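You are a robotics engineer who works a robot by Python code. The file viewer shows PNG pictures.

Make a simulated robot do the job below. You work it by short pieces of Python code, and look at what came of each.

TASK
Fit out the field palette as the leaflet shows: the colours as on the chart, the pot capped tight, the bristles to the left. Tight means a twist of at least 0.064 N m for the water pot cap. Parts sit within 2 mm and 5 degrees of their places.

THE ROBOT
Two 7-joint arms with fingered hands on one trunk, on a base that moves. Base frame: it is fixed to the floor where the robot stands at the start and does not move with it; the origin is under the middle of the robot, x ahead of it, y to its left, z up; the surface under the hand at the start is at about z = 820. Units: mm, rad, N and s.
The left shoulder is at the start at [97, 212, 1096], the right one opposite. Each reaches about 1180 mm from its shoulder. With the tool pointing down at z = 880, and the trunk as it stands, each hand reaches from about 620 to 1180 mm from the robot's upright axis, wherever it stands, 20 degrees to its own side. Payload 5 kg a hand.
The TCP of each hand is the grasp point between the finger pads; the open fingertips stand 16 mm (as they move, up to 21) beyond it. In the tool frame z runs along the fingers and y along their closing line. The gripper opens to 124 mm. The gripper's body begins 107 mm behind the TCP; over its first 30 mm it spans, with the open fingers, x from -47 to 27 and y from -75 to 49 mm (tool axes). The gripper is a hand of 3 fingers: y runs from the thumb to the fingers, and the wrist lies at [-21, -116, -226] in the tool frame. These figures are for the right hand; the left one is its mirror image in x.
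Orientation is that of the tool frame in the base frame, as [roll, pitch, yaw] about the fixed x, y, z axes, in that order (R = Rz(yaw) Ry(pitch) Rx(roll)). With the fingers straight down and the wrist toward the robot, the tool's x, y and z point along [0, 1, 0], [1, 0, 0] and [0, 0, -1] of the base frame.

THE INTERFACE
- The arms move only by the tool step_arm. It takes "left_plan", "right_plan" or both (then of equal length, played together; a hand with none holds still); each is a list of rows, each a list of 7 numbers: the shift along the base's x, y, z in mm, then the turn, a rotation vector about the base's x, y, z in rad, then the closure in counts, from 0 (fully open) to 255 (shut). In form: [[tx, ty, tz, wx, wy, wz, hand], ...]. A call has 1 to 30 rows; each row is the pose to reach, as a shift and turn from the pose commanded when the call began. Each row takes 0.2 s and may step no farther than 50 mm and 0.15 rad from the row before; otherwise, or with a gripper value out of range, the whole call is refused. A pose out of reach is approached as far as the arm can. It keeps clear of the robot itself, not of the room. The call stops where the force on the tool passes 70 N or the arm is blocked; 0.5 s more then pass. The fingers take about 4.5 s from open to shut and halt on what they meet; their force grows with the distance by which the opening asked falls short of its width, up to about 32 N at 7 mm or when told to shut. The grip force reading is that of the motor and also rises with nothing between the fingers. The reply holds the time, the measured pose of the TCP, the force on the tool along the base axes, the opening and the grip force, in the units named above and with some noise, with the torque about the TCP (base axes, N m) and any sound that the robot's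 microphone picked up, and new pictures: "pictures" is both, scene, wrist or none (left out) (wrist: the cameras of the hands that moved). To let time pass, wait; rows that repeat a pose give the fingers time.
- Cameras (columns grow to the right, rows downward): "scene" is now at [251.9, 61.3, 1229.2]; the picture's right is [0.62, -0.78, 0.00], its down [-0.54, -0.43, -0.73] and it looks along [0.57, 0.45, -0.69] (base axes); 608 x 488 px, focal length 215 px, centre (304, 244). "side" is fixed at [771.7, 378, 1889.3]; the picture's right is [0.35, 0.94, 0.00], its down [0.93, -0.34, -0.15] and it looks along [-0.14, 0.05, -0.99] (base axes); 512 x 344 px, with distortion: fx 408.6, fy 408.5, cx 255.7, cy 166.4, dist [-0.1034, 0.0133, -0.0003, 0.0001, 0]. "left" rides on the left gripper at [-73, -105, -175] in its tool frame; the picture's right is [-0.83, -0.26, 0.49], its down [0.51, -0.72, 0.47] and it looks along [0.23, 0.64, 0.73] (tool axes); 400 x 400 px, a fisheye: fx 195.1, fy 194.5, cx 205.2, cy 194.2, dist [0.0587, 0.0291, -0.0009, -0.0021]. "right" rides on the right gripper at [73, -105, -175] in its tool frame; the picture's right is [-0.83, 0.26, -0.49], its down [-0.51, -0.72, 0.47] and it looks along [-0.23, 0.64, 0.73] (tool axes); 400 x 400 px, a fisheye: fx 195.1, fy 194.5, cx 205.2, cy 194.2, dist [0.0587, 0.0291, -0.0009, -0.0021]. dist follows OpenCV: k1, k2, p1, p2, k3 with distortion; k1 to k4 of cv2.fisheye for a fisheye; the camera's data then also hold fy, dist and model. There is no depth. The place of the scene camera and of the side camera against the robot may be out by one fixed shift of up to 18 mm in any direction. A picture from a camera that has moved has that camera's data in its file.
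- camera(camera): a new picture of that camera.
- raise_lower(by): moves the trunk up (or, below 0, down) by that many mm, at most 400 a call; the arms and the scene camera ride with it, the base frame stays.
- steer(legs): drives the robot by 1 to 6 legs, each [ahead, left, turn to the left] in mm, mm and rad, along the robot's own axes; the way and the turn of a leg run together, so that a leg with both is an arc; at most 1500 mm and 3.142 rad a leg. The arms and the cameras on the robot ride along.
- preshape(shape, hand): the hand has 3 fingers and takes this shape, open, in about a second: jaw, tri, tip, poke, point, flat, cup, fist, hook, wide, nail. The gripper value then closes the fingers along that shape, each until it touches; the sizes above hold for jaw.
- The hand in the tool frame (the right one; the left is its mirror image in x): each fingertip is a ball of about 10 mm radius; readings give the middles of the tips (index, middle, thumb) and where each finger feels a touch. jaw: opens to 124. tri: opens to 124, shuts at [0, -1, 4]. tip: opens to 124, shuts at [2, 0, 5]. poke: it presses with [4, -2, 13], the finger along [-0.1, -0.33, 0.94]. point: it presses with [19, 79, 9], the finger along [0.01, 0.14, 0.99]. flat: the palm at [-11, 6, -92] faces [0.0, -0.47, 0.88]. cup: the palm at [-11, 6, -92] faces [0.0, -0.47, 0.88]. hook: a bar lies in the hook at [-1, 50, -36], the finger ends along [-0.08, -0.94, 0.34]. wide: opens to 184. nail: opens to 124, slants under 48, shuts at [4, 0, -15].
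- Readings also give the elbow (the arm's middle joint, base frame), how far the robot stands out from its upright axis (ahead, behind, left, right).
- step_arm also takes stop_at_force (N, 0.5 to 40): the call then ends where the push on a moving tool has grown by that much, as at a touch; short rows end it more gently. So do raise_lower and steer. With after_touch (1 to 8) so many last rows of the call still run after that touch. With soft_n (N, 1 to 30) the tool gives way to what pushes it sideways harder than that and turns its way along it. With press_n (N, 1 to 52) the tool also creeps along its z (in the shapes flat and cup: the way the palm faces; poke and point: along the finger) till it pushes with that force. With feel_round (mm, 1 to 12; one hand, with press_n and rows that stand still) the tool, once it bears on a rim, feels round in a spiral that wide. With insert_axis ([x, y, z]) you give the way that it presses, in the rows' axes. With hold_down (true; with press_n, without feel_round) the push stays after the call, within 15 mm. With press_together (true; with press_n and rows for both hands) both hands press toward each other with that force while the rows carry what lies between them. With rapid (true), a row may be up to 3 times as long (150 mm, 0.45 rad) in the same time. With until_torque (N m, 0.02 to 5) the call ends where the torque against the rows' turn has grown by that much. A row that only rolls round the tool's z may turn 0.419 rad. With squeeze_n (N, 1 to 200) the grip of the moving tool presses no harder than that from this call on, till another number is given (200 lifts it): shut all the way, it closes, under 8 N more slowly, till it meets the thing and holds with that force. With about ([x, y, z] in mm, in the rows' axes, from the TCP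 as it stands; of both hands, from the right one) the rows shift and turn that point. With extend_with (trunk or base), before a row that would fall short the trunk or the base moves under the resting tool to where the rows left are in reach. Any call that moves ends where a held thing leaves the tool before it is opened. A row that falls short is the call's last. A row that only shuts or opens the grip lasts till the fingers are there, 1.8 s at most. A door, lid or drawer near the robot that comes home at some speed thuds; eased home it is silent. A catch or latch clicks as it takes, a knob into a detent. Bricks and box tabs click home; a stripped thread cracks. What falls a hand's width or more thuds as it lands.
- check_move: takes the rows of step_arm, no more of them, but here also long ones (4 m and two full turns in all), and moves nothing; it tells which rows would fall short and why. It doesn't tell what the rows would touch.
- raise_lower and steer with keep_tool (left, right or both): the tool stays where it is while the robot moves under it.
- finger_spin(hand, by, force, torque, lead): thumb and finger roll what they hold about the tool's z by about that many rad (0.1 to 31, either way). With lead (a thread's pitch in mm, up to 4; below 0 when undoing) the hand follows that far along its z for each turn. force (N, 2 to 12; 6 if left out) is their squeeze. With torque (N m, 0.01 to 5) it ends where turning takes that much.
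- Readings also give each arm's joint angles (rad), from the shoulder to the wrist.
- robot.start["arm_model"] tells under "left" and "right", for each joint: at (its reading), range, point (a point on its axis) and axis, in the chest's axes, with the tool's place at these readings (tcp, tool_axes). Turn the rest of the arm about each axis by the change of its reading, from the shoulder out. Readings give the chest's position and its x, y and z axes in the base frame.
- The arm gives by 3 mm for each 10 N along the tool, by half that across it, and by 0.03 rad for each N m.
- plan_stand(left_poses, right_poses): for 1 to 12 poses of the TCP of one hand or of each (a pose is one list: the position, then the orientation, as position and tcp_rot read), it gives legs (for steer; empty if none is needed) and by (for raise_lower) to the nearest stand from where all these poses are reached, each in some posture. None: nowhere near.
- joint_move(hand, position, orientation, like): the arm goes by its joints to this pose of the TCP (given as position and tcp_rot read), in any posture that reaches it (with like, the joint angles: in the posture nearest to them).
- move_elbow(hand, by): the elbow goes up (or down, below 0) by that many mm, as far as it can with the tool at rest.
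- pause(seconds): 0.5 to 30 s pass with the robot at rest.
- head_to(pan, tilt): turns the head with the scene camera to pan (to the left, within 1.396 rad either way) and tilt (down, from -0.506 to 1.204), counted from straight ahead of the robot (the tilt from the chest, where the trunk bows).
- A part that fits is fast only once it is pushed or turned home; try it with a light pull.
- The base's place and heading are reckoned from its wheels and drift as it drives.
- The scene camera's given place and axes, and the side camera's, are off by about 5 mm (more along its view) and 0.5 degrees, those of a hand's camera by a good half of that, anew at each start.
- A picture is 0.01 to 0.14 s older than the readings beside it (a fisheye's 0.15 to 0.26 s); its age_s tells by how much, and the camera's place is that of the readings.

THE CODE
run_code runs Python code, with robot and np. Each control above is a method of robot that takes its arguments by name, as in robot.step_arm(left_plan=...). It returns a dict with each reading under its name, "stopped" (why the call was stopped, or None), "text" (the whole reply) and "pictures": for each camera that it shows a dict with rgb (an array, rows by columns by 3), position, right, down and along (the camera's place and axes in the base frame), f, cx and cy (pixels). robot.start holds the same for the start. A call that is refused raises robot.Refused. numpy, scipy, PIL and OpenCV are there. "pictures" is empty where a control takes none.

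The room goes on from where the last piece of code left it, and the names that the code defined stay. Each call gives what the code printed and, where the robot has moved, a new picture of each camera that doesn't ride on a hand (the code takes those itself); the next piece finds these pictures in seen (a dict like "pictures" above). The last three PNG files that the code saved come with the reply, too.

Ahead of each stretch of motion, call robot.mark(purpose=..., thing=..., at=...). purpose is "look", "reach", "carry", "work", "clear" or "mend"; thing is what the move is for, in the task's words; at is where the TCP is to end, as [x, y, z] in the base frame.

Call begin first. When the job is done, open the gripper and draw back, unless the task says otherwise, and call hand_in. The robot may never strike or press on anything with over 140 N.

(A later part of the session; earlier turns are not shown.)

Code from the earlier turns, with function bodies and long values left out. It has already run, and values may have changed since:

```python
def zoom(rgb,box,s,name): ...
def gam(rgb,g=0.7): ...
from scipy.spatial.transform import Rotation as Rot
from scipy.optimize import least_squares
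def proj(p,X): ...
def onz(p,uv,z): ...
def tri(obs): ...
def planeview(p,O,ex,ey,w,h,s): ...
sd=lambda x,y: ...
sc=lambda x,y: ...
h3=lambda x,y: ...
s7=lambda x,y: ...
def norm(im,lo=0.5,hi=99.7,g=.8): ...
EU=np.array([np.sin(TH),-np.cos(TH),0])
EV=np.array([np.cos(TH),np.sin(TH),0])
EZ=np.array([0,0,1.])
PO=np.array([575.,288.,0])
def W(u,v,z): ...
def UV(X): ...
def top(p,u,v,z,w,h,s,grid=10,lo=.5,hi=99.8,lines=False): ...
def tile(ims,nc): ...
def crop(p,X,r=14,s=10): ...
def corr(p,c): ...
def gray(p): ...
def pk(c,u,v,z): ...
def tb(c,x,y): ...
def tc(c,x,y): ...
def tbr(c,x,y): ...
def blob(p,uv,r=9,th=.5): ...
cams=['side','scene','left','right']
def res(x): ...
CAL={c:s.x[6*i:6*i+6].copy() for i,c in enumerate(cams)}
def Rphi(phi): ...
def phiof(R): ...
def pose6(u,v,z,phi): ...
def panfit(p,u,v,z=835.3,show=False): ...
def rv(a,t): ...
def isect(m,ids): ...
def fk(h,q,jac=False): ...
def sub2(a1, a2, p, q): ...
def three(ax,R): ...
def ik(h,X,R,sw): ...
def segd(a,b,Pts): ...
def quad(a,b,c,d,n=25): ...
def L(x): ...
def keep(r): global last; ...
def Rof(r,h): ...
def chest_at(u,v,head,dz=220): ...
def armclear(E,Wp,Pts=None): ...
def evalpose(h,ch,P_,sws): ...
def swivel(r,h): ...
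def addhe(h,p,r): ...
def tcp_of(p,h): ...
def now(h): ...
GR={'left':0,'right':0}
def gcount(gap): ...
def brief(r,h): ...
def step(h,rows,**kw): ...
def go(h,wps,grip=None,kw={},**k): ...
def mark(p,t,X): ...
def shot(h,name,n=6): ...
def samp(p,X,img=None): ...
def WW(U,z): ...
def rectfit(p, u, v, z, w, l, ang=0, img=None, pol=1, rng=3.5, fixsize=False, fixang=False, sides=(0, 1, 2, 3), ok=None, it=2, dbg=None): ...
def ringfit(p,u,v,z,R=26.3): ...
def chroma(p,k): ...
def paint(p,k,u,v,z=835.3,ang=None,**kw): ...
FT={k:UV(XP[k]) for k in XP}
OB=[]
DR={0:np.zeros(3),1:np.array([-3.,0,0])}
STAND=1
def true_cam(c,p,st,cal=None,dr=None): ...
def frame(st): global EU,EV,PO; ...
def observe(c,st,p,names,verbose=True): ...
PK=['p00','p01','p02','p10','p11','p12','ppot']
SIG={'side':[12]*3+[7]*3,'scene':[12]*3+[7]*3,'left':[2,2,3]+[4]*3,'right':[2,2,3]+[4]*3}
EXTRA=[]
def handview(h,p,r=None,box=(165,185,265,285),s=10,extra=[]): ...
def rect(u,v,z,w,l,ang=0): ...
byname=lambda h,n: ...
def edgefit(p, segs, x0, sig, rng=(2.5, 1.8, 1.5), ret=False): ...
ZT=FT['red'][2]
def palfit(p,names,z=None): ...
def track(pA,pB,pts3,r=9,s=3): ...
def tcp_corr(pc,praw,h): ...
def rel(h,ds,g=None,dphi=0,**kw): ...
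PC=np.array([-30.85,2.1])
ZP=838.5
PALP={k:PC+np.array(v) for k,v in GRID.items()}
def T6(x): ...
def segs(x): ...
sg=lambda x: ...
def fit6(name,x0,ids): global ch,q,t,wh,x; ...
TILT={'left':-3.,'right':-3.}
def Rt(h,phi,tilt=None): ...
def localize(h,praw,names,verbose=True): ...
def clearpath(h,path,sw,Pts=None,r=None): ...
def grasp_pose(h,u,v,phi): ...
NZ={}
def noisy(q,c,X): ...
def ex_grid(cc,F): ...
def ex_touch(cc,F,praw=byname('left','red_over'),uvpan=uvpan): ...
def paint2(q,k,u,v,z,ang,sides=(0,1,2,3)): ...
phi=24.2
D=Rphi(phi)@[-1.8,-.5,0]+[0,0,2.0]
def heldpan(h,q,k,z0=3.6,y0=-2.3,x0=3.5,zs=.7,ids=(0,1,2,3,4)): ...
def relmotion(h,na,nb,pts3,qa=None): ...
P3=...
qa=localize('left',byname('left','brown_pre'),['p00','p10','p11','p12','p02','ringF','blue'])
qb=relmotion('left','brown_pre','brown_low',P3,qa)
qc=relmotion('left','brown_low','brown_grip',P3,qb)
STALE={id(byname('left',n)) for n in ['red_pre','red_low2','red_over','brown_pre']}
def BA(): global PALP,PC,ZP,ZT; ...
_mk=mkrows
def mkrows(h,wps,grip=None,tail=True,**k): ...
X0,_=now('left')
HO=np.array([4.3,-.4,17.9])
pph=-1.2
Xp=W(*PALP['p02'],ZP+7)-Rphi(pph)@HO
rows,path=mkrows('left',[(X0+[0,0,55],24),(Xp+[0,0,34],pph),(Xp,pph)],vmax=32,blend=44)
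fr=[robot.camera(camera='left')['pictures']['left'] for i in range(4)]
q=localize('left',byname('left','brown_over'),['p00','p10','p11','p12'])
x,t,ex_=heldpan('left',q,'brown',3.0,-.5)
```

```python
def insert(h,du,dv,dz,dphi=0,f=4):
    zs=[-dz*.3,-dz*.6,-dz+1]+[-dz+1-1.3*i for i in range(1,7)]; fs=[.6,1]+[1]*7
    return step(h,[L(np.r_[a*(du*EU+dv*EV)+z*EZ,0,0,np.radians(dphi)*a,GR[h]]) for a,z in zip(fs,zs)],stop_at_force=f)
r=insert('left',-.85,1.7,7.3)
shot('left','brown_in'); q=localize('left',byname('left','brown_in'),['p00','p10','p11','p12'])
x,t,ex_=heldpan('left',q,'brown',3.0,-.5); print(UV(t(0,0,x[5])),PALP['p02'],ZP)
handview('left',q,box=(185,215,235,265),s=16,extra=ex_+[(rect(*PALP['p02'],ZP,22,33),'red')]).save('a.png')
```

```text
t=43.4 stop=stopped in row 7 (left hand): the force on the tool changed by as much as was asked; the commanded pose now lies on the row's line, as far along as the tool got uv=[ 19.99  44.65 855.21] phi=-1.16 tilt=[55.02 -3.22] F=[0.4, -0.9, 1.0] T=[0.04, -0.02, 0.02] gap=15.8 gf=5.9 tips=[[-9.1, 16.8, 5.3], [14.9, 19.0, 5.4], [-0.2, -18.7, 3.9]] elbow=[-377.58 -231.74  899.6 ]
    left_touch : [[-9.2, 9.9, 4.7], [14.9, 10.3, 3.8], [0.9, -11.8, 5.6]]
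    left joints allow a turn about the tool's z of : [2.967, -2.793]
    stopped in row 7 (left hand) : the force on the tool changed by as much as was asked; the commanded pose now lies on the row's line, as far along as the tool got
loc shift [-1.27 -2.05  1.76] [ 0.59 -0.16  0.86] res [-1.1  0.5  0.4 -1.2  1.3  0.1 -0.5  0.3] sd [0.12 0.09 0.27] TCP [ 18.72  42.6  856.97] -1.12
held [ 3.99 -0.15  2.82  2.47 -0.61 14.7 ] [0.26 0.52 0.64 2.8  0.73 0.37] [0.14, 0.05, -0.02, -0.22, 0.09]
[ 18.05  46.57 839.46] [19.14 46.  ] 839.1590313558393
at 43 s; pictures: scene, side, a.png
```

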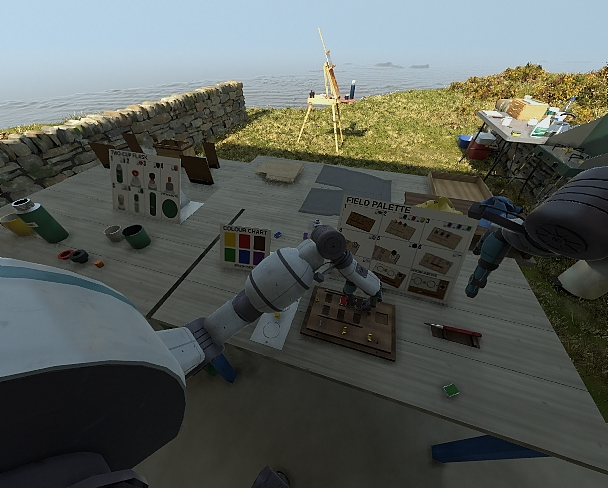

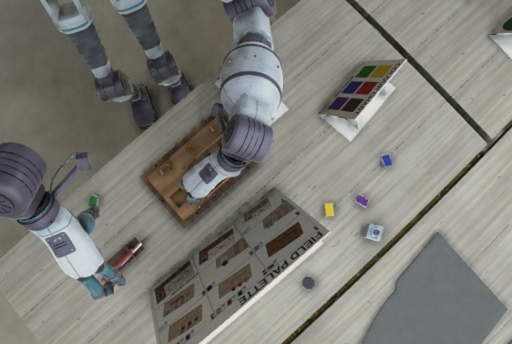

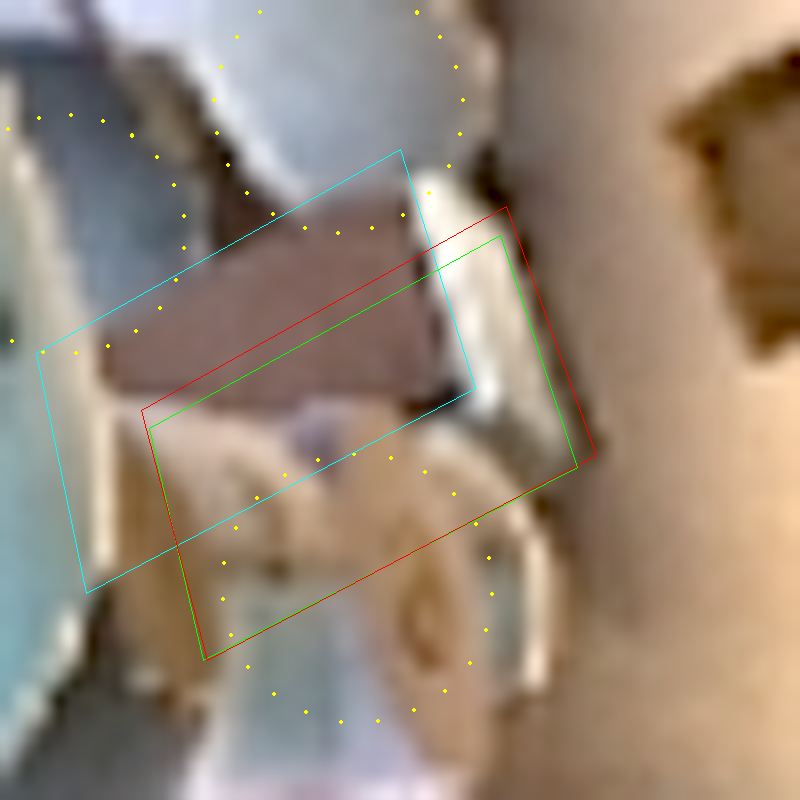

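```python
r=rel('left',[(1.05,-.55,.3),(1.05,-.55,-1.2),(1.05,-.55,-2.4),(1.05,-.55,-2.6)],dphi=.7)
shot('left','brown_in2'); q=localize('left',byname('left','brown_in2'),['p00','p10','p11','p12'])
x,t,ex_=heldpan('left',q,'brown',3.0,-.5,ids=(0,1,3)); print(UV(t(0,0,x[5])),PALP['p02'],ZP)
handview('left',q,box=(185,215,235,265),s=16,extra=ex_+[(rect(*PALP['p02'],ZP,22,33),'red')]).save('a.png')
```

```text
t=44.3 stop=None uv=[ 19.8   43.27 856.63] phi=-0.56 tilt=[53.39 -1.96] F=[-0.2, 1.9, 6.2] T=[0.13, 0.08, 0.0] gap=15.9 gf=5.0 tips=[[-9.1, 16.8, 5.3], [14.9, 19.0, 5.4], [0.8, -19.7, 3.3]] elbow=[-379.34 -237.28  898.3 ]
    left_touch : [[-8.4, 10.3, 5.1], [15.1, 10.2, 4.2], [-1.8, -17.1, 9.5]]
    left joints allow a turn about the tool's z of : [3.142, -2.793]
loc shift [-0.66 -1.35  0.34] [ 0.14  0.02 -0.95] res [-0.1  0.4 -0.3 -0.6 -0.   0.9  0.6 -0.7] sd [0.11 0.09 0.27] TCP [ 19.15  41.93 856.96] -0.61
held [ 4.26 -0.37  2.88  0.2   0.87 14.6 ] [0.26 0.49 0.62 2.39 1.02 0.5 ] [0.07, 0.02, -0.13]
[ 18.79  46.17 839.48] [19.14 46.  ] 839.1590313558393
at 44 s; pictures: scene, side, a.png
```

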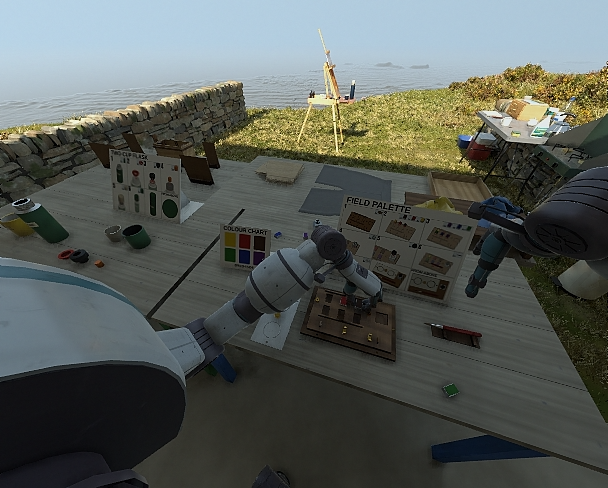

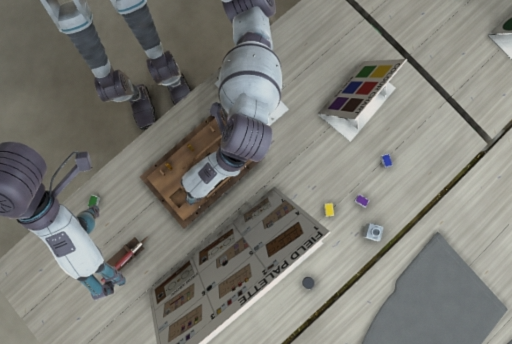

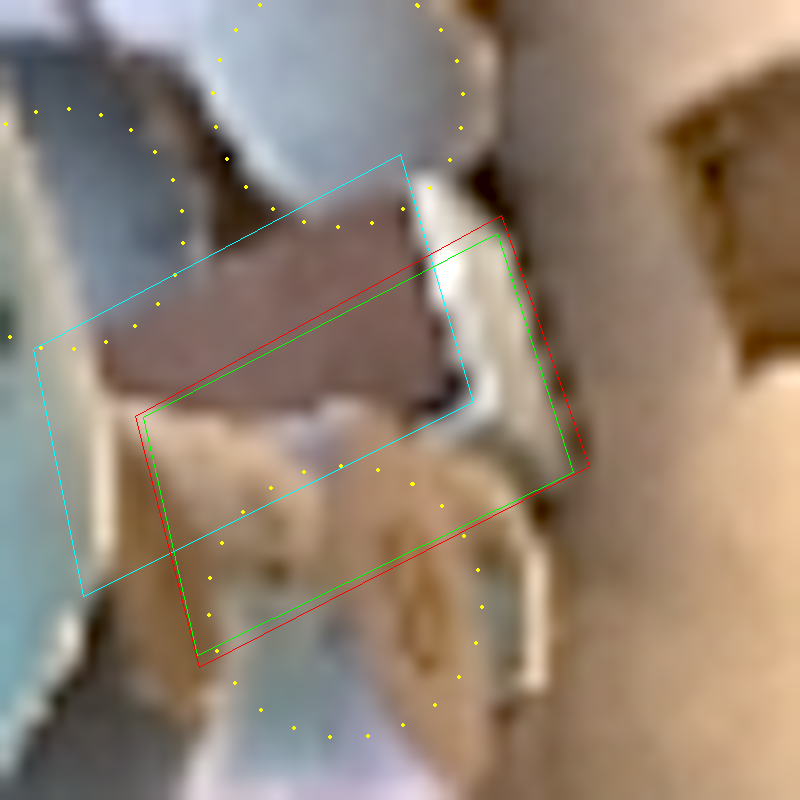

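```python
th=np.radians(2.5); D=.9*EU-.15*EV-.6*EZ
rows=[L(np.r_[D*.6,EV*th*.6,255]),L(np.r_[D,EV*th,255]),L(np.r_[D,EV*th,255])]
r=step('left',rows)
shot('left','brown_in3'); q=localize('left',byname('left','brown_in3'),['p00','p10','p11','p12'])
x,t,ex_=heldpan('left',q,'brown',3.0,-.5,ids=(0,1,3)); print(UV(t(0,0,x[5])),PALP['p02'],ZP)
A=handview('left',q,box=(185,215,235,265),s=16,extra=ex_+[(rect(*PALP['p02'],ZP,22,33),'red')])
B_=UV(t(0,0,x[5]))
if np.abs(B_[:2]-PALP['p02']).max()<.7 and B_[2]<ZP:
    mark('clear','brown colour pan',q['X']+[0,0,45])
    r=rel('left',[(0,0,0.5)],gcount(28))
    shot('left','brown_rel'); q=localize('left',byname('left','brown_rel'),['p00','p10','p11','p12'])
    B=handview('left',q,box=(185,215,235,265),s=16,extra=[(rect(*PALP['p02'],ZP,22,33),'red'),(rect(*PALP['p02'],ZP+8.7,20.6,31.6),'cyan')]); A=tile([A,B],2)
A.save('a.png')
```

```text
t=45.3 stop=None uv=[ 21.    42.49 855.44] phi=-0.64 tilt=[10.47 -5.89] F=[1.3, 0.2, 4.9] T=[0.11, 0.02, -0.04] gap=16.6 gf=5.6 tips=[[-7.9, 17.2, 5.3], [14.9, 19.0, 5.4], [0.6, -19.9, 3.4]] elbow=[-374.22 -228.12  902.1 ]
    left_touch : [[-8.1, 9.9, 4.5], [15.2, 10.1, 4.2], [-1.1, -17.0, 9.3]]
    left joints allow a turn about the tool's z of : [3.142, -2.793]
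loc shift [-0.74 -0.76  0.34] [-0.26 -0.17  1.44] res [-0.1  0.6 -0.2 -1.9  1.2  1.3 -0.7 -0.4] sd [0.13 0.1  0.27] TCP [ 20.26  41.74 855.78] -0.56
held [ 4.43 -0.46  2.92 -0.8   0.13 14.6 ] [0.26 0.49 0.61 2.55 1.11 0.5 ] [0.06, -0.03, -0.16]
[ 19.32  46.07 838.26] [19.14 46.  ] 839.1590313558393
t=47.3 stop=None uv=[ 21.5   43.05 855.09] phi=-0.41 tilt=[12.28 -5.62] F=[2.0, 1.2, 4.1] T=[0.09, 0.12, 0.08] gap=30.6 gf=4.4 tips=[[-8.3, 23.6, 4.3], [15.1, 22.6, 4.8], [-0.2, -25.9, 3.0]] elbow=[-378.97 -228.71  905.5 ]
    left_touch : [[-15.9, 32.2, -1.5], None, [-4.8, -30.8, 16.1]]
    left joints allow a turn about the tool's z of : [3.142, -2.793]
loc shift [-0.78 -0.21  0.19] [ 0.35 -0.26 -0.15] res [-1.2 -0.1  0.4 -0.4  1.1  0.4 -0.4  0.2] sd [0.1  0.08 0.24] TCP [ 20.72  42.84 855.28] -0.42
at 47 s; pictures: scene, side, a.png
```

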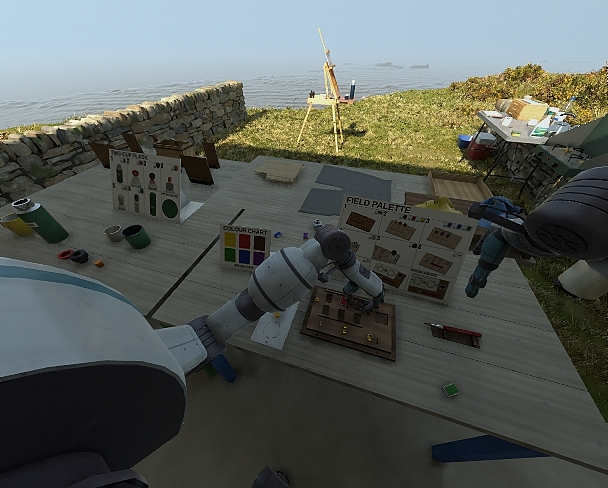

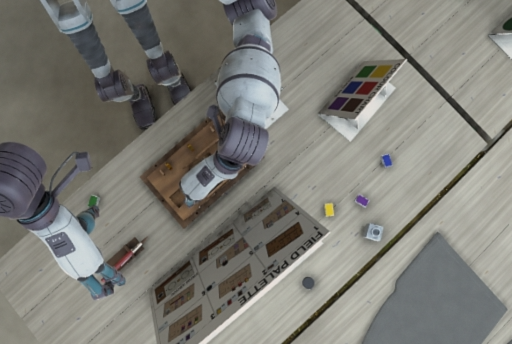

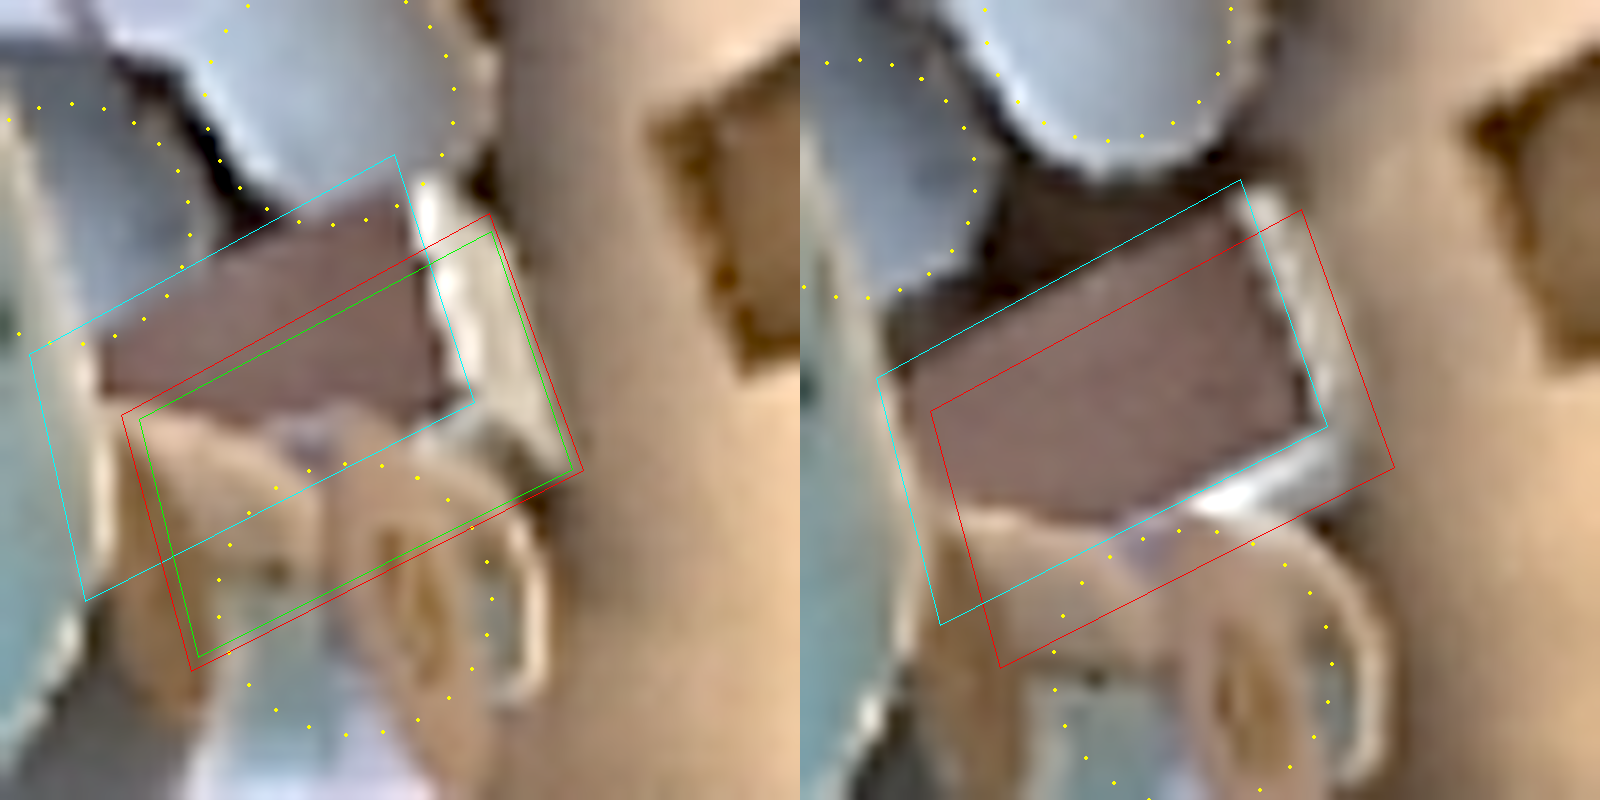

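```python
TILT={'left':-1.,'right':-1.}; ZG=ZT+4.2; PANOFF=np.array([3.6,-1.2,0])
X0,_=now('left'); phi=-35.5; Xg=grasp_pose('left',*FT['yellow'][:2],phi)
mark('reach','yellow colour pan',Xg)
rows,path=mkrows('left',[(X0+[0,0,50]-2*EU,0),(W(-190,90,940),-15)],gcount(39),blend=40,gfrac=(.4,.9),tail=False); clearpath('left',path,42)
r=step('left',rows); print(swivel(r,'left'))
c=np.array(r['chest position']); Rc=np.array(r['chest axes']).T; X,R=now('left')
for sw in [60,80,95]:
    s=ik('left',Rc.T@(X-c),Rc.T@R,np.radians(sw)); print(sw,UV(c+Rc@s[1]),s[0])
s=ik('left',Rc.T@(X-c),Rc.T@R,np.radians(88)); by=(c+Rc@s[1])[2]-r['left_elbow'][2]
r=keep(robot.move_elbow(hand='left',by=float(by))); brief(r,'left'); print(swivel(r,'left'),r['left_joint angles'])
rows,path=mkrows('left',[(W(-215,225,935),-33),(Xg+[0,0,75]-15*EU,phi),(Xg+[0,0,26],phi)],blend=60,vmax=35); o=clearpath('left',path,80); print(o.round())
print(clearpath('left',[(Xg,Rt('left',phi))],70))
```

```text
9 rows; min hand clr, arm clr, joint margin, elbow z: [ 98. 120.  17. 941.] [0 8 8 0]
t=48.3 stop=stopped in row 3 (left hand): the held thing left the tool; the commanded pose is now the measured one uv=[ 10.01  46.25 893.93] phi=-1.02 tilt=[12.41 -4.1 ] F=[-0.6, 0.5, -0.1] T=[0.0, -0.02, 0.02] gap=25.5 gf=0.1 tips=[[-8.0, 23.0, 5.3], [15.0, 23.5, 5.3], [0.6, -24.8, 4.1]] elbow=[-381.53 -211.79  912.3 ]
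    left joints allow a turn about the tool's z of : [3.142, -2.793]
    stopped in row 3 (left hand) : the held thing left the tool; the commanded pose is now the measured one
(np.float64(0.6612828763230341), 32)
60 [-491.69 -132.74 1029.05] [ 0.8   0.82 -0.63  2.01  1.24 -1.22 -0.45]
80 [-524.95  -78.23 1139.91] [ 1.15  1.01 -1.12  2.01  1.37 -0.93 -0.36]
95 [-521.84  -42.7  1229.22] [ 1.56  1.05 -1.62  2.01  1.47 -0.7  -0.31]
t=51.2 stop=None uv=[ 10.65  46.19 893.69] phi=-1.00 tilt=[12.16 -4.34] F=[0.0, 0.6, -0.3] T=[0.01, -0.03, 0.01] gap=25.9 gf=0.0 tips=[[-8.0, 23.0, 5.3], [15.0, 23.5, 5.3], [0.6, -24.8, 4.1]] elbow=[-524.23  -59.17 1179.5 ]
(np.float64(7.51498934498415), 86) [1.33, 1.037, -1.34, 2.012, 1.412, -0.824, -0.335]
14 rows; min hand clr, arm clr, joint margin, elbow z: [  26.   73.   42. 1140.] [11 13 10  1]
[[ 104.  161.   52. 1140.]
 [  96.  151.   55. 1140.]
 [  82.  136.   61. 1140.]
 [  68.  124.   67. 1142.]
 [  55.  116.   74. 1145.]
 [  42.  110.   74. 1148.]
 [  29.  107.   66. 1152.]
 [  32.  106.   57. 1157.]
 [  42.  108.   49. 1163.]
 [  38.  108.   44. 1168.]
 [  27.  107.   42. 1172.]
 [  26.   93.   42. 1166.]
 [  30.   78.   44. 1157.]
 [  30.   73.   45. 1154.]]
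1 rows; min hand clr, arm clr, joint margin, elbow z: [  36.   44.   38. 1115.] [0 0 0 0]
[[  36.08   43.53   38.11 1114.92]]
at 51 s; pictures: scene, side
```

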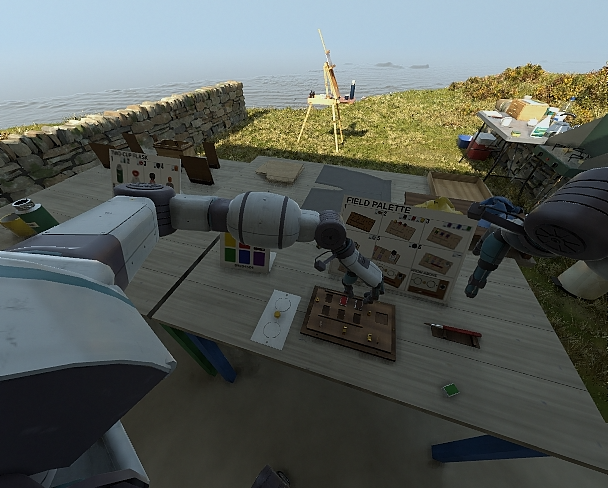

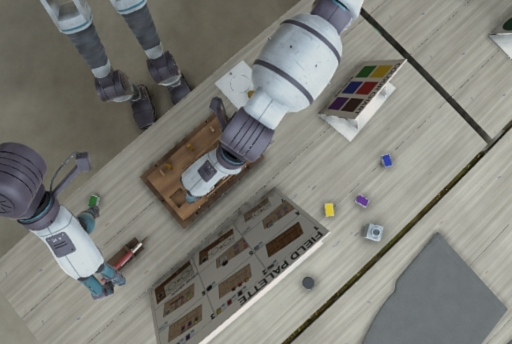

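```python
shot('left','pal2'); q=localize('left',byname('left','pal2'),['p00','p10','p11','p12'])
top(q,-10,0,ZP,300,190,5,10).save('b.png')
rows,path=mkrows('left',[(W(-170,110,925),-12),(W(-225,235,915),-33),(Xg+[0,0,60]-18*EU,phi),(Xg+[0,0,26],phi)],gcount(39),blend=70,vmax=38,gfrac=(0,.4)); o=clearpath('left',path,75)
print(robot.check_move(left_plan=rows)['text'])
r=step('left',rows); print(swivel(r,'left'))
p=shot('left','yel_pre'); zoom(gam(p['rgb']),(0,0,400,400),3,'a.png')
```

```text
loc shift [-0.01 -0.32  1.74] [ 0.77  0.06 -0.02] res [-1.1  1.   0.2 -0.7  0.3 -0.8  0.2  0.6] sd [0.15 0.15 0.43] TCP [ 10.64  45.87 895.43] -1.0
14 rows; min hand clr, arm clr, joint margin, elbow z: [  30.   67.   38. 1108.] [11 13 10  3]
every row is in reach
left fingertips at the last pose, as now bent (base frame): [[778.0, 536.0, 862.0], [800.0, 529.0, 862.0], [797.0, 581.0, 862.0]]
t=54.7 stop=None uv=[-171.38  299.61  866.13] phi=-35.61 tilt=[ 17.87 -10.38] F=[0.2, 0.6, -0.1] T=[0.03, 0.03, -0.02] gap=36.1 gf=0.1 tips=[[-7.9, 29.0, 5.2], [15.0, 28.5, 4.9], [-0.2, -31.3, 4.3]] elbow=[-439.    -10.27 1175.3 ]
    left joints allow a turn about the tool's z of : [1.396, -4.363]
(np.float64(2.744571687511884), 88)
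at 55 s; pictures: scene, side, b.png, a.png
```

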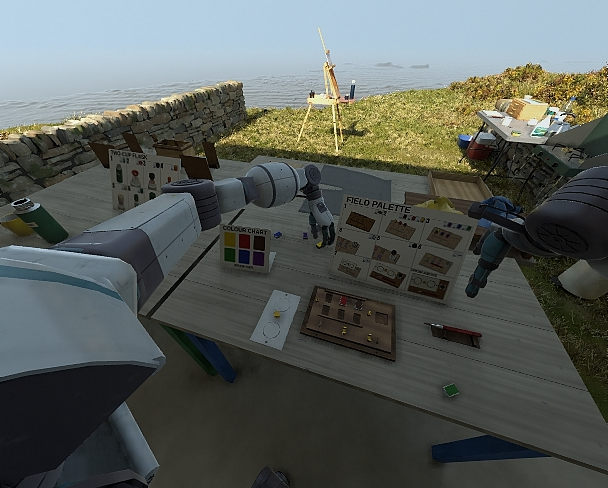

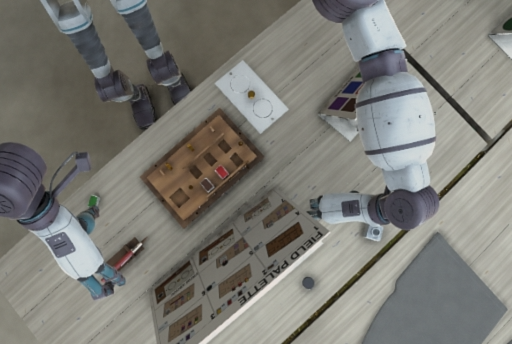

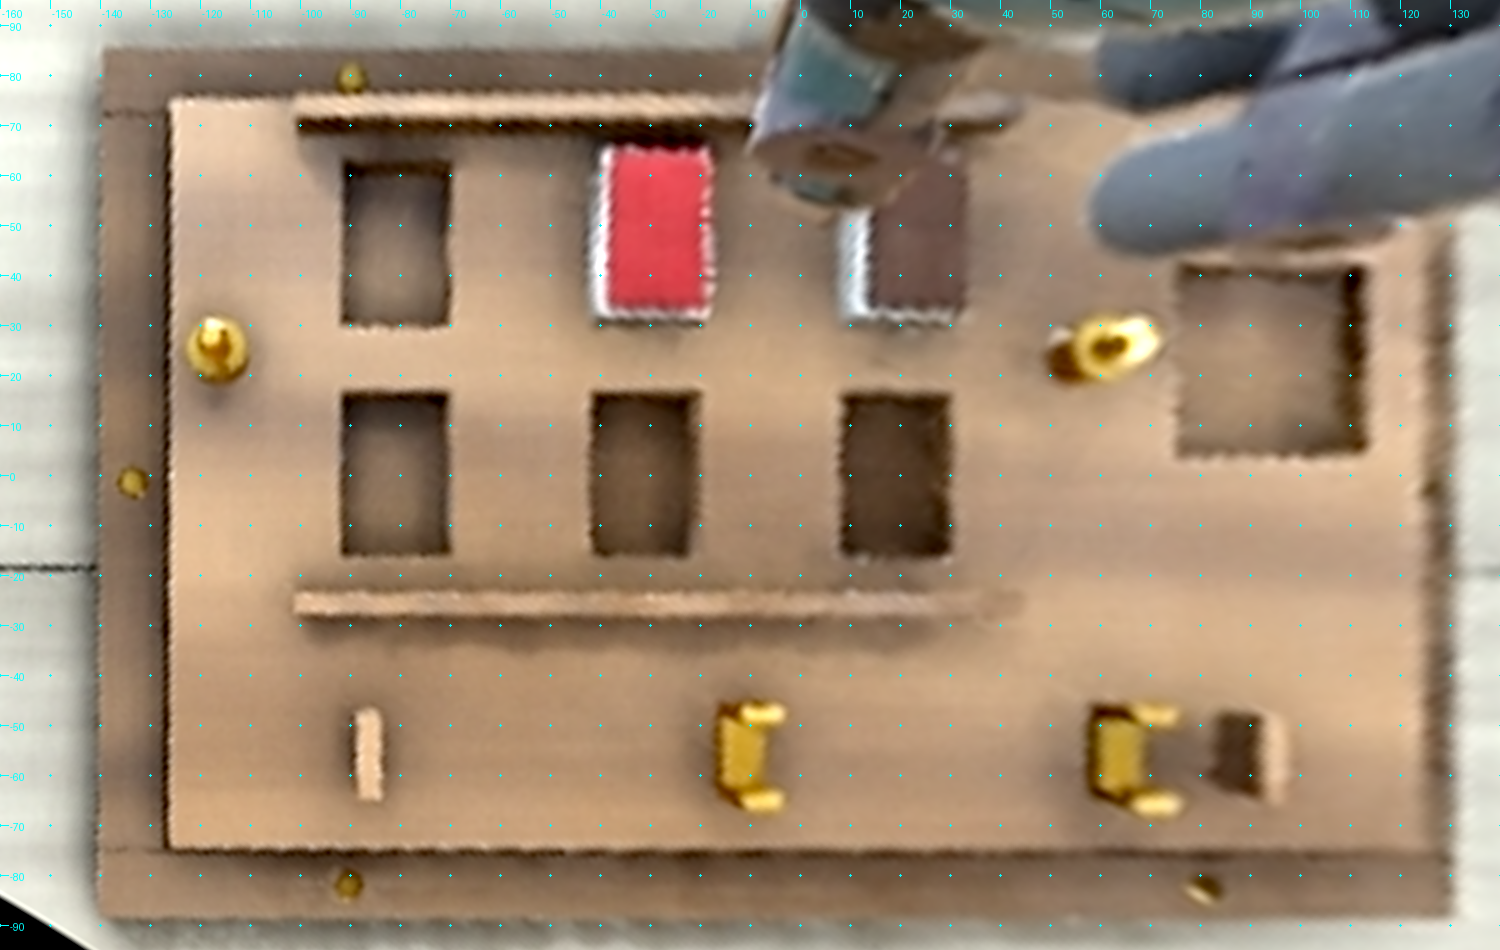

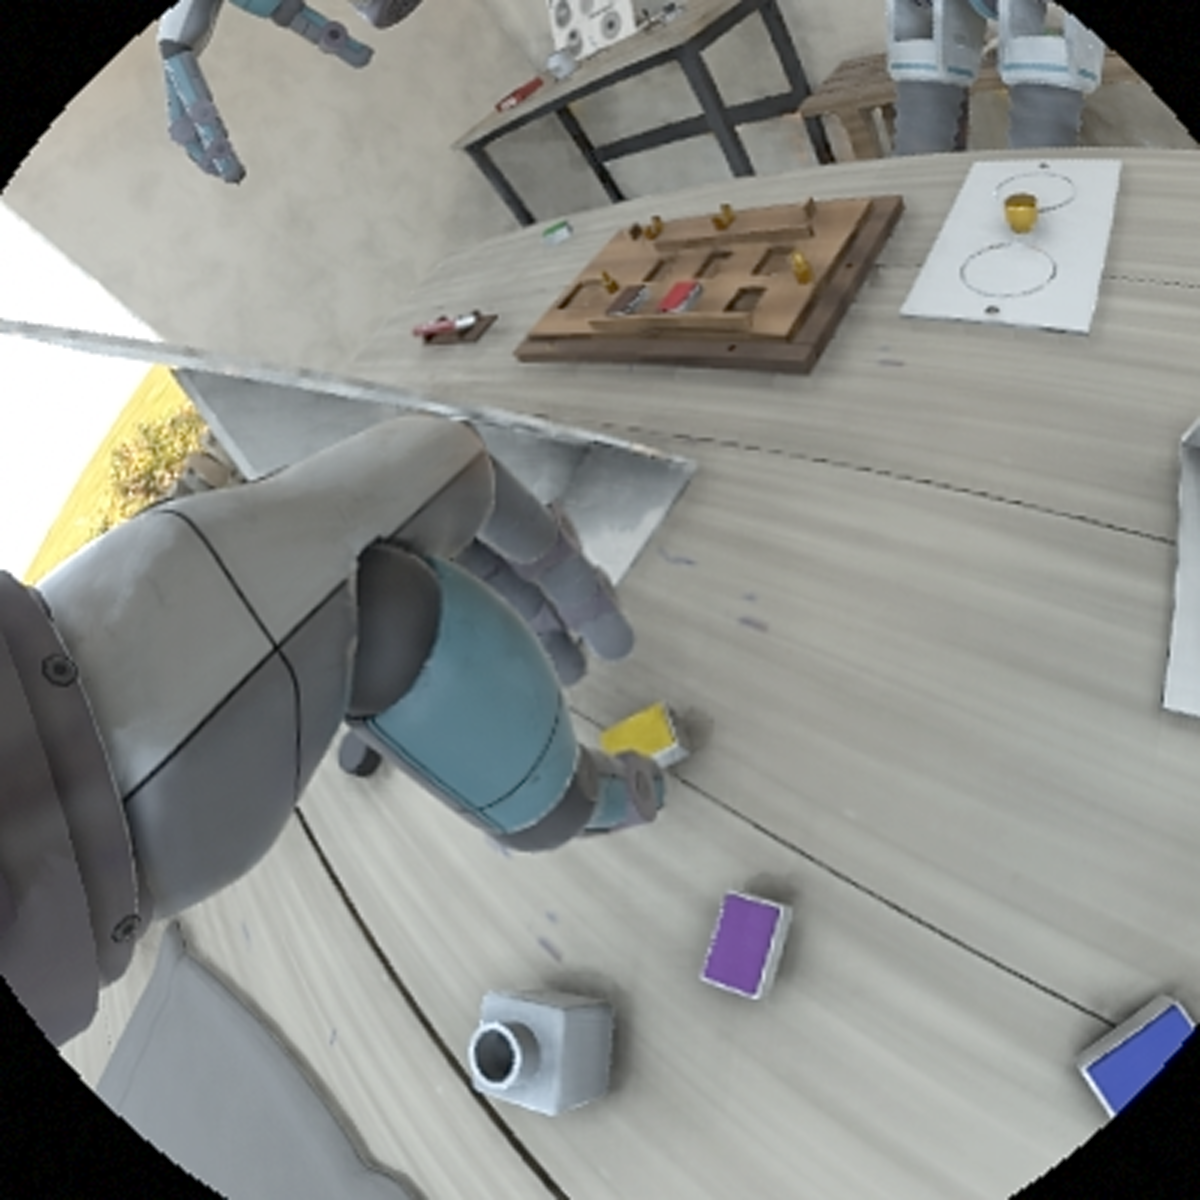

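```python
def paint3(q,k,u,v,z,ang,far=True):
    ch=chroma(q,k)
    def segs(x):
        a=np.radians(x[2]); e1=np.array([np.cos(a),np.sin(a)]); e2=np.array([e1[1],-e1[0]])*SGN
        t=lambda a,b:W(*(x[:2]+a*e1+b*e2),z)
        S=[(t(-14.8,-7),t(-14.8,7)),(t(-12,9.4),t(11,9.4)),(t(-13,-9.4),t(-8,-9.4))]+([(t(14.8,1),t(14.8,7))] if far else [])
        return [(A,B,t(0,0),ch,-1) for A,B in S]
    x,sd_,rs=edgefit(q,segs,[u,v,ang],np.array([5,5,5.]),rng=(4,2.5,1.5)); print('paint',x,sd_,rs); return x
SGN=1
q=localize('left',byname('left','yel_pre'),['purple','ringF','p00','p10'])
x=paint3(q,'yellow',*FT['yellow'],54.5); print(paint(q,'purple',*FT['purple']))
phi=(x[2]+54.5)/2-90; Xg=grasp_pose('left',x[0],x[1],phi); Xn=(q['X']+now('left')[0]+np.array(last['left_position']))/3; print(UV(Xn))
r=go('left',[(Xg+[0,0,14],phi),(Xg,phi)],vmax=12,start=(Xn,q['R']))
shot('left','yel_low'); q=localize('left',byname('left','yel_low'),['purple','ringF','p00','p10'])
x=paint3(q,'yellow',*FT['yellow'],54.5); o=Rphi(phi).T@(W(x[0],x[1],ZT)-q['X']); print('pan top in tool',o,UV(last['left_position']))
handview('left',q,extra=[(rect(x[0],x[1],ZT,31.6,20.6,x[2]),'cyan'),(rect(x[0],x[1],ZT-15,31.6,20.6,x[2]),'lime')]).save('a.png')
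```

```text
loc shift [-1.3  -1.17  0.32] [ 0.52 -0.04 -2.17] res [-0.3  0.3 -1.7 -0.4  0.2 -0.2  0.6  0.2] sd [0.27 0.33 0.48] TCP [-172.67  298.45  866.45] -35.74
paint [-170.32  302.81   53.56] [0.13 0.13 0.89] [-0.05, -0.08, -0.43, -0.17]
(array([-250.08,  343.91,  106.84,   30.04,   19.21]), 0.020568650654846365)
[-172.33  299.09  866.16]
t=56.2 stop=None uv=[-171.8   298.58  838.52] phi=-35.64 tilt=[15.12 -9.9 ] F=[0.0, -0.3, 0.2] T=[0.01, -0.01, -0.01] gap=36.1 gf=0.0 tips=[[-7.9, 29.0, 5.2], [15.0, 28.5, 4.9], [-0.2, -31.3, 4.3]] elbow=[-427.89   -7.46 1165.7 ]
    left joints allow a turn about the tool's z of : [1.396, -4.363]
loc shift [1.6  0.78 2.45] [ 0.46 -0.29 -1.3 ] res [-0.8  0.3 -2.3 -0.1  1.3 -0.8 -0.2  0.5] sd [0.27 0.32 0.5 ] TCP [-170.2   299.36  840.97] -35.72
paint [-170.42  302.57   53.58] [0.11 0.11 0.77] [-0.03, -0.06, -0.31, -0.09]
pan top in tool [ 2.47 -2.06  5.6 ] [-170.65  299.06  839.9 ]
at 56 s; pictures: scene, side, a.png
```

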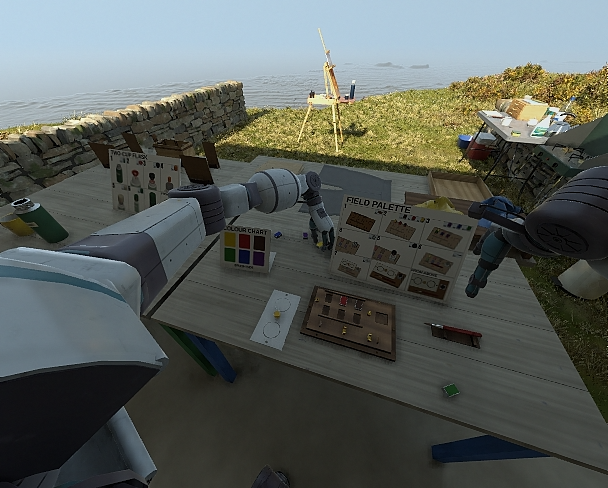

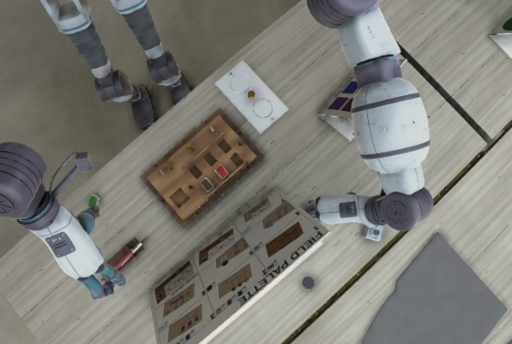

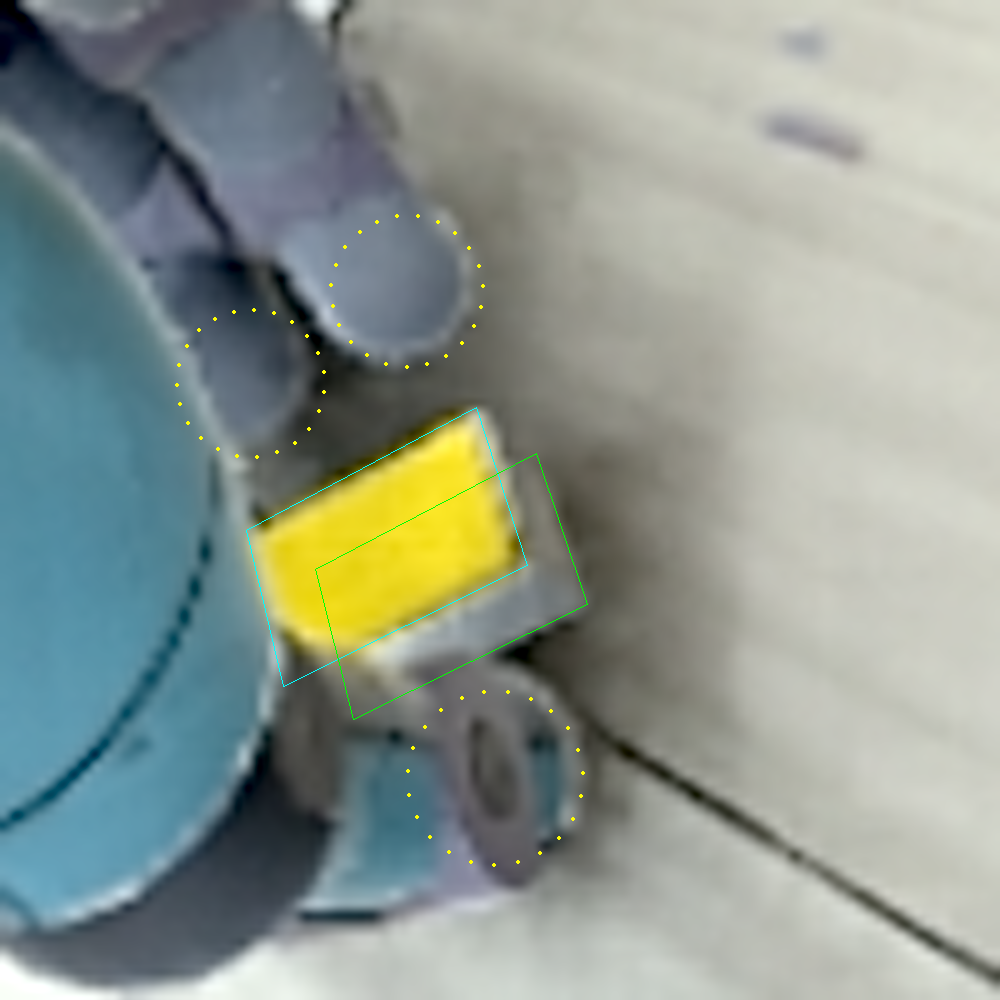

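```python
r=step('left',[[0,0,0,0,0,0,255]],squeeze_n=6)
shot('left','yel_grip'); q=localize('left',byname('left','yel_grip'),['purple','ringF','p00','p10'])
def touch_y(r,h):
    T=r[h+'_touch']; return ((T[0][1]*.63+T[1][1]*.37)+T[2][1])/2
x,t,ex_=heldpan('left',q,'yellow',q['X'][2]-ZT,touch_y(r,'left'))
handview('left',q,box=(185,215,235,265),s=16,extra=ex_).save('a.png')
```

```text
t=57.7 stop=None uv=[-171.64  298.72  838.66] phi=-35.64 tilt=[15.11 -9.59] F=[0.8, -0.1, 0.5] T=[-0.01, -0.02, 0.0] gap=14.8 gf=5.8 tips=[[-8.5, 16.5, 4.8], [14.9, 19.3, 4.2], [-0.5, -20.1, 4.3]] elbow=[-427.89   -7.46 1165.7 ]
    left_mean force : [0.05, 0.02, 0.0]
    left_touch : [[-8.2, 8.9, 5.1], [16.5, 11.2, 5.2], [0.0, -10.6, 4.1]]
    right_mean force : [0.05, 0.07, 0.02]
    left joints allow a turn about the tool's z of : [1.396, -4.363]
loc shift [1.05 1.2  1.77] [ 0.34  0.27 -1.23] res [-0.5  0.2 -1.8 -0.3  0.1  0.3  0.6 -0.4] sd [0.25 0.29 0.48] TCP [-170.59  299.92  840.43] -35.71
held [ 2.09  0.03  4.86 -1.24  6.07 14.4 ] [0.25 0.47 0.66 2.22 0.64 0.36] [-0.12, -0.08, 0.03, 0.19, -0.13]
at 58 s; pictures: scene, side, a.png
```

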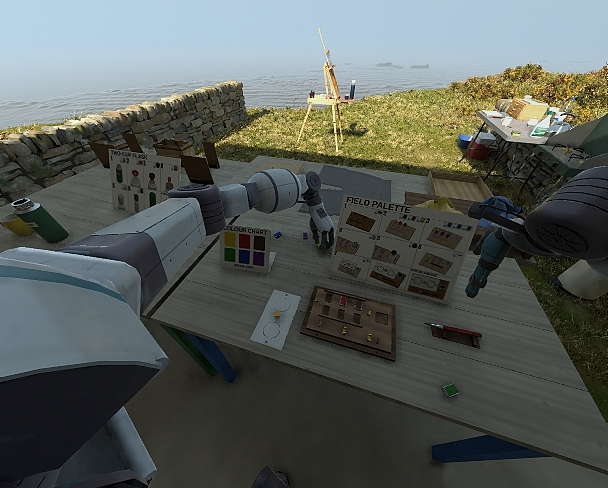

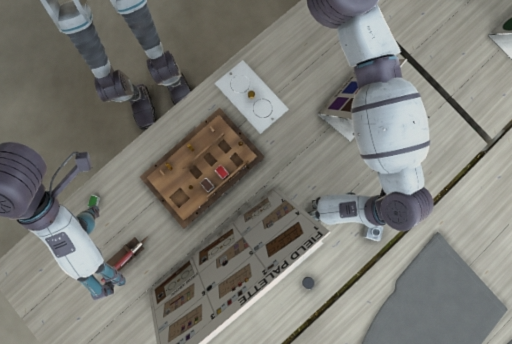

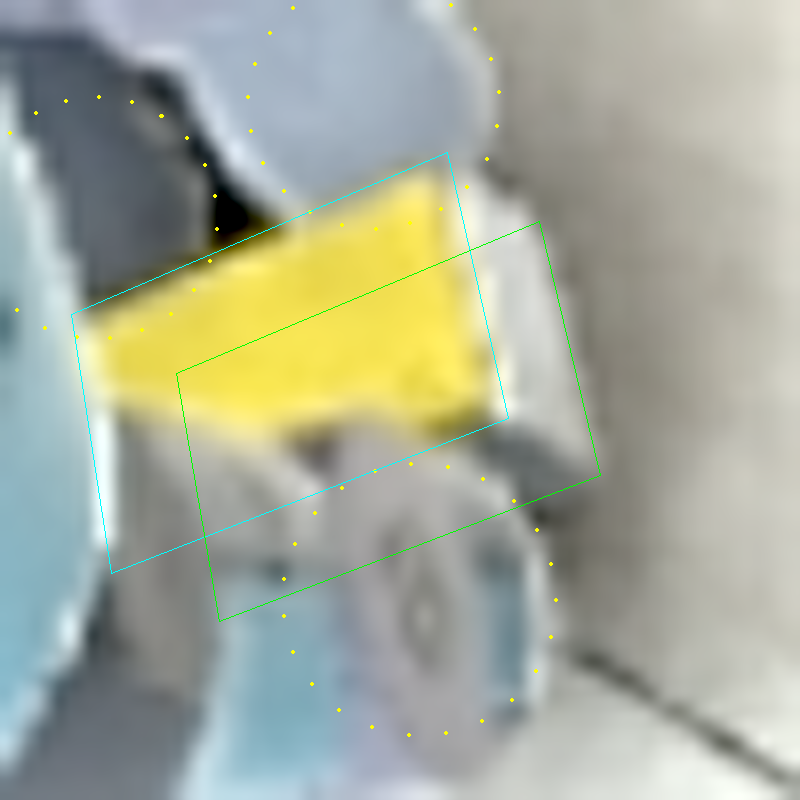

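```python
X0,_=now('left'); HO=np.array([x[0],x[1],x[2]+x[5]]); pph=x[4]; HX=x.copy()
Xp=W(*PALP['p00'],ZP+6)-Rphi(pph)@HO
mark('carry','yellow colour pan',Xp-[0,0,9])
rows,path=mkrows('left',[(X0+[0,0,45]-10*EU,-35.5),(W(-225,235,900),-30),(W(-175,105,900),-3),(Xp+[0,0,32],pph),(Xp,pph)],vmax=33,blend=56); clearpath('left',path,80)
r=step('left',rows)
shot('left','yel_over'); q=localize('left',byname('left','yel_over'),['p10','p11','p12','ringF'])
x,t,ex_=heldpan('left',q,'yellow',HX[2],touch_y(r,'left')); print(UV(t(0,0,x[5])),PALP['p00'],ZP,phiof(q['R'])-x[4],UV(r['left_position']))
handview('left',q,box=(185,215,235,265),s=16,extra=ex_+[(rect(*PALP['p00'],ZP,22,33),'red')]).save('a.png')
zoom(gam(q['rgb']),(100,100,400,400),3,'b.png')
```

```text
14 rows; min hand clr, arm clr, joint margin, elbow z: [  31.   58.   43. 1108.] [ 2  0 11 13]
t=61.0 stop=None uv=[-79.25  44.78 866.41] phi=5.99 tilt=[15.19 -2.02] F=[-0.2, -0.7, -0.5] T=[0.0, 0.0, -0.01] gap=14.8 gf=6.0 tips=[[-8.5, 16.5, 4.8], [14.9, 19.3, 4.2], [-0.5, -20.1, 4.3]] elbow=[-594.5  -112.91 1204.3 ]
    left_touch : [[-7.5, 8.4, 4.5], [16.3, 10.5, 4.7], [-0.9, -12.7, 4.0]]
    left joints allow a turn about the tool's z of : [3.142, -2.793]
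loc shift [-0.85 -0.95 -0.04] [-0.69 -0.37 -2.7 ] res [ 0.4  0.3  0.5  0.1 -0.5 -0.7 -1.1 -0. ] sd [0.17 0.16 0.28] TCP [-80.1   43.83 866.38] 5.84
held [ 1.95 -0.48  4.31 -2.79  5.55 14.9 ] [0.34 0.64 0.93 2.69 0.67 0.4 ] [-0.03, -0.06, -0.05, 0.14, -0.17]
[-80.07  45.66 847.18] [-80.82  46.22] 839.1590313558393 0.2895966018283902 [-79.5   44.56 866.5 ]
at 61 s; pictures: scene, side, a.png, b.png
```

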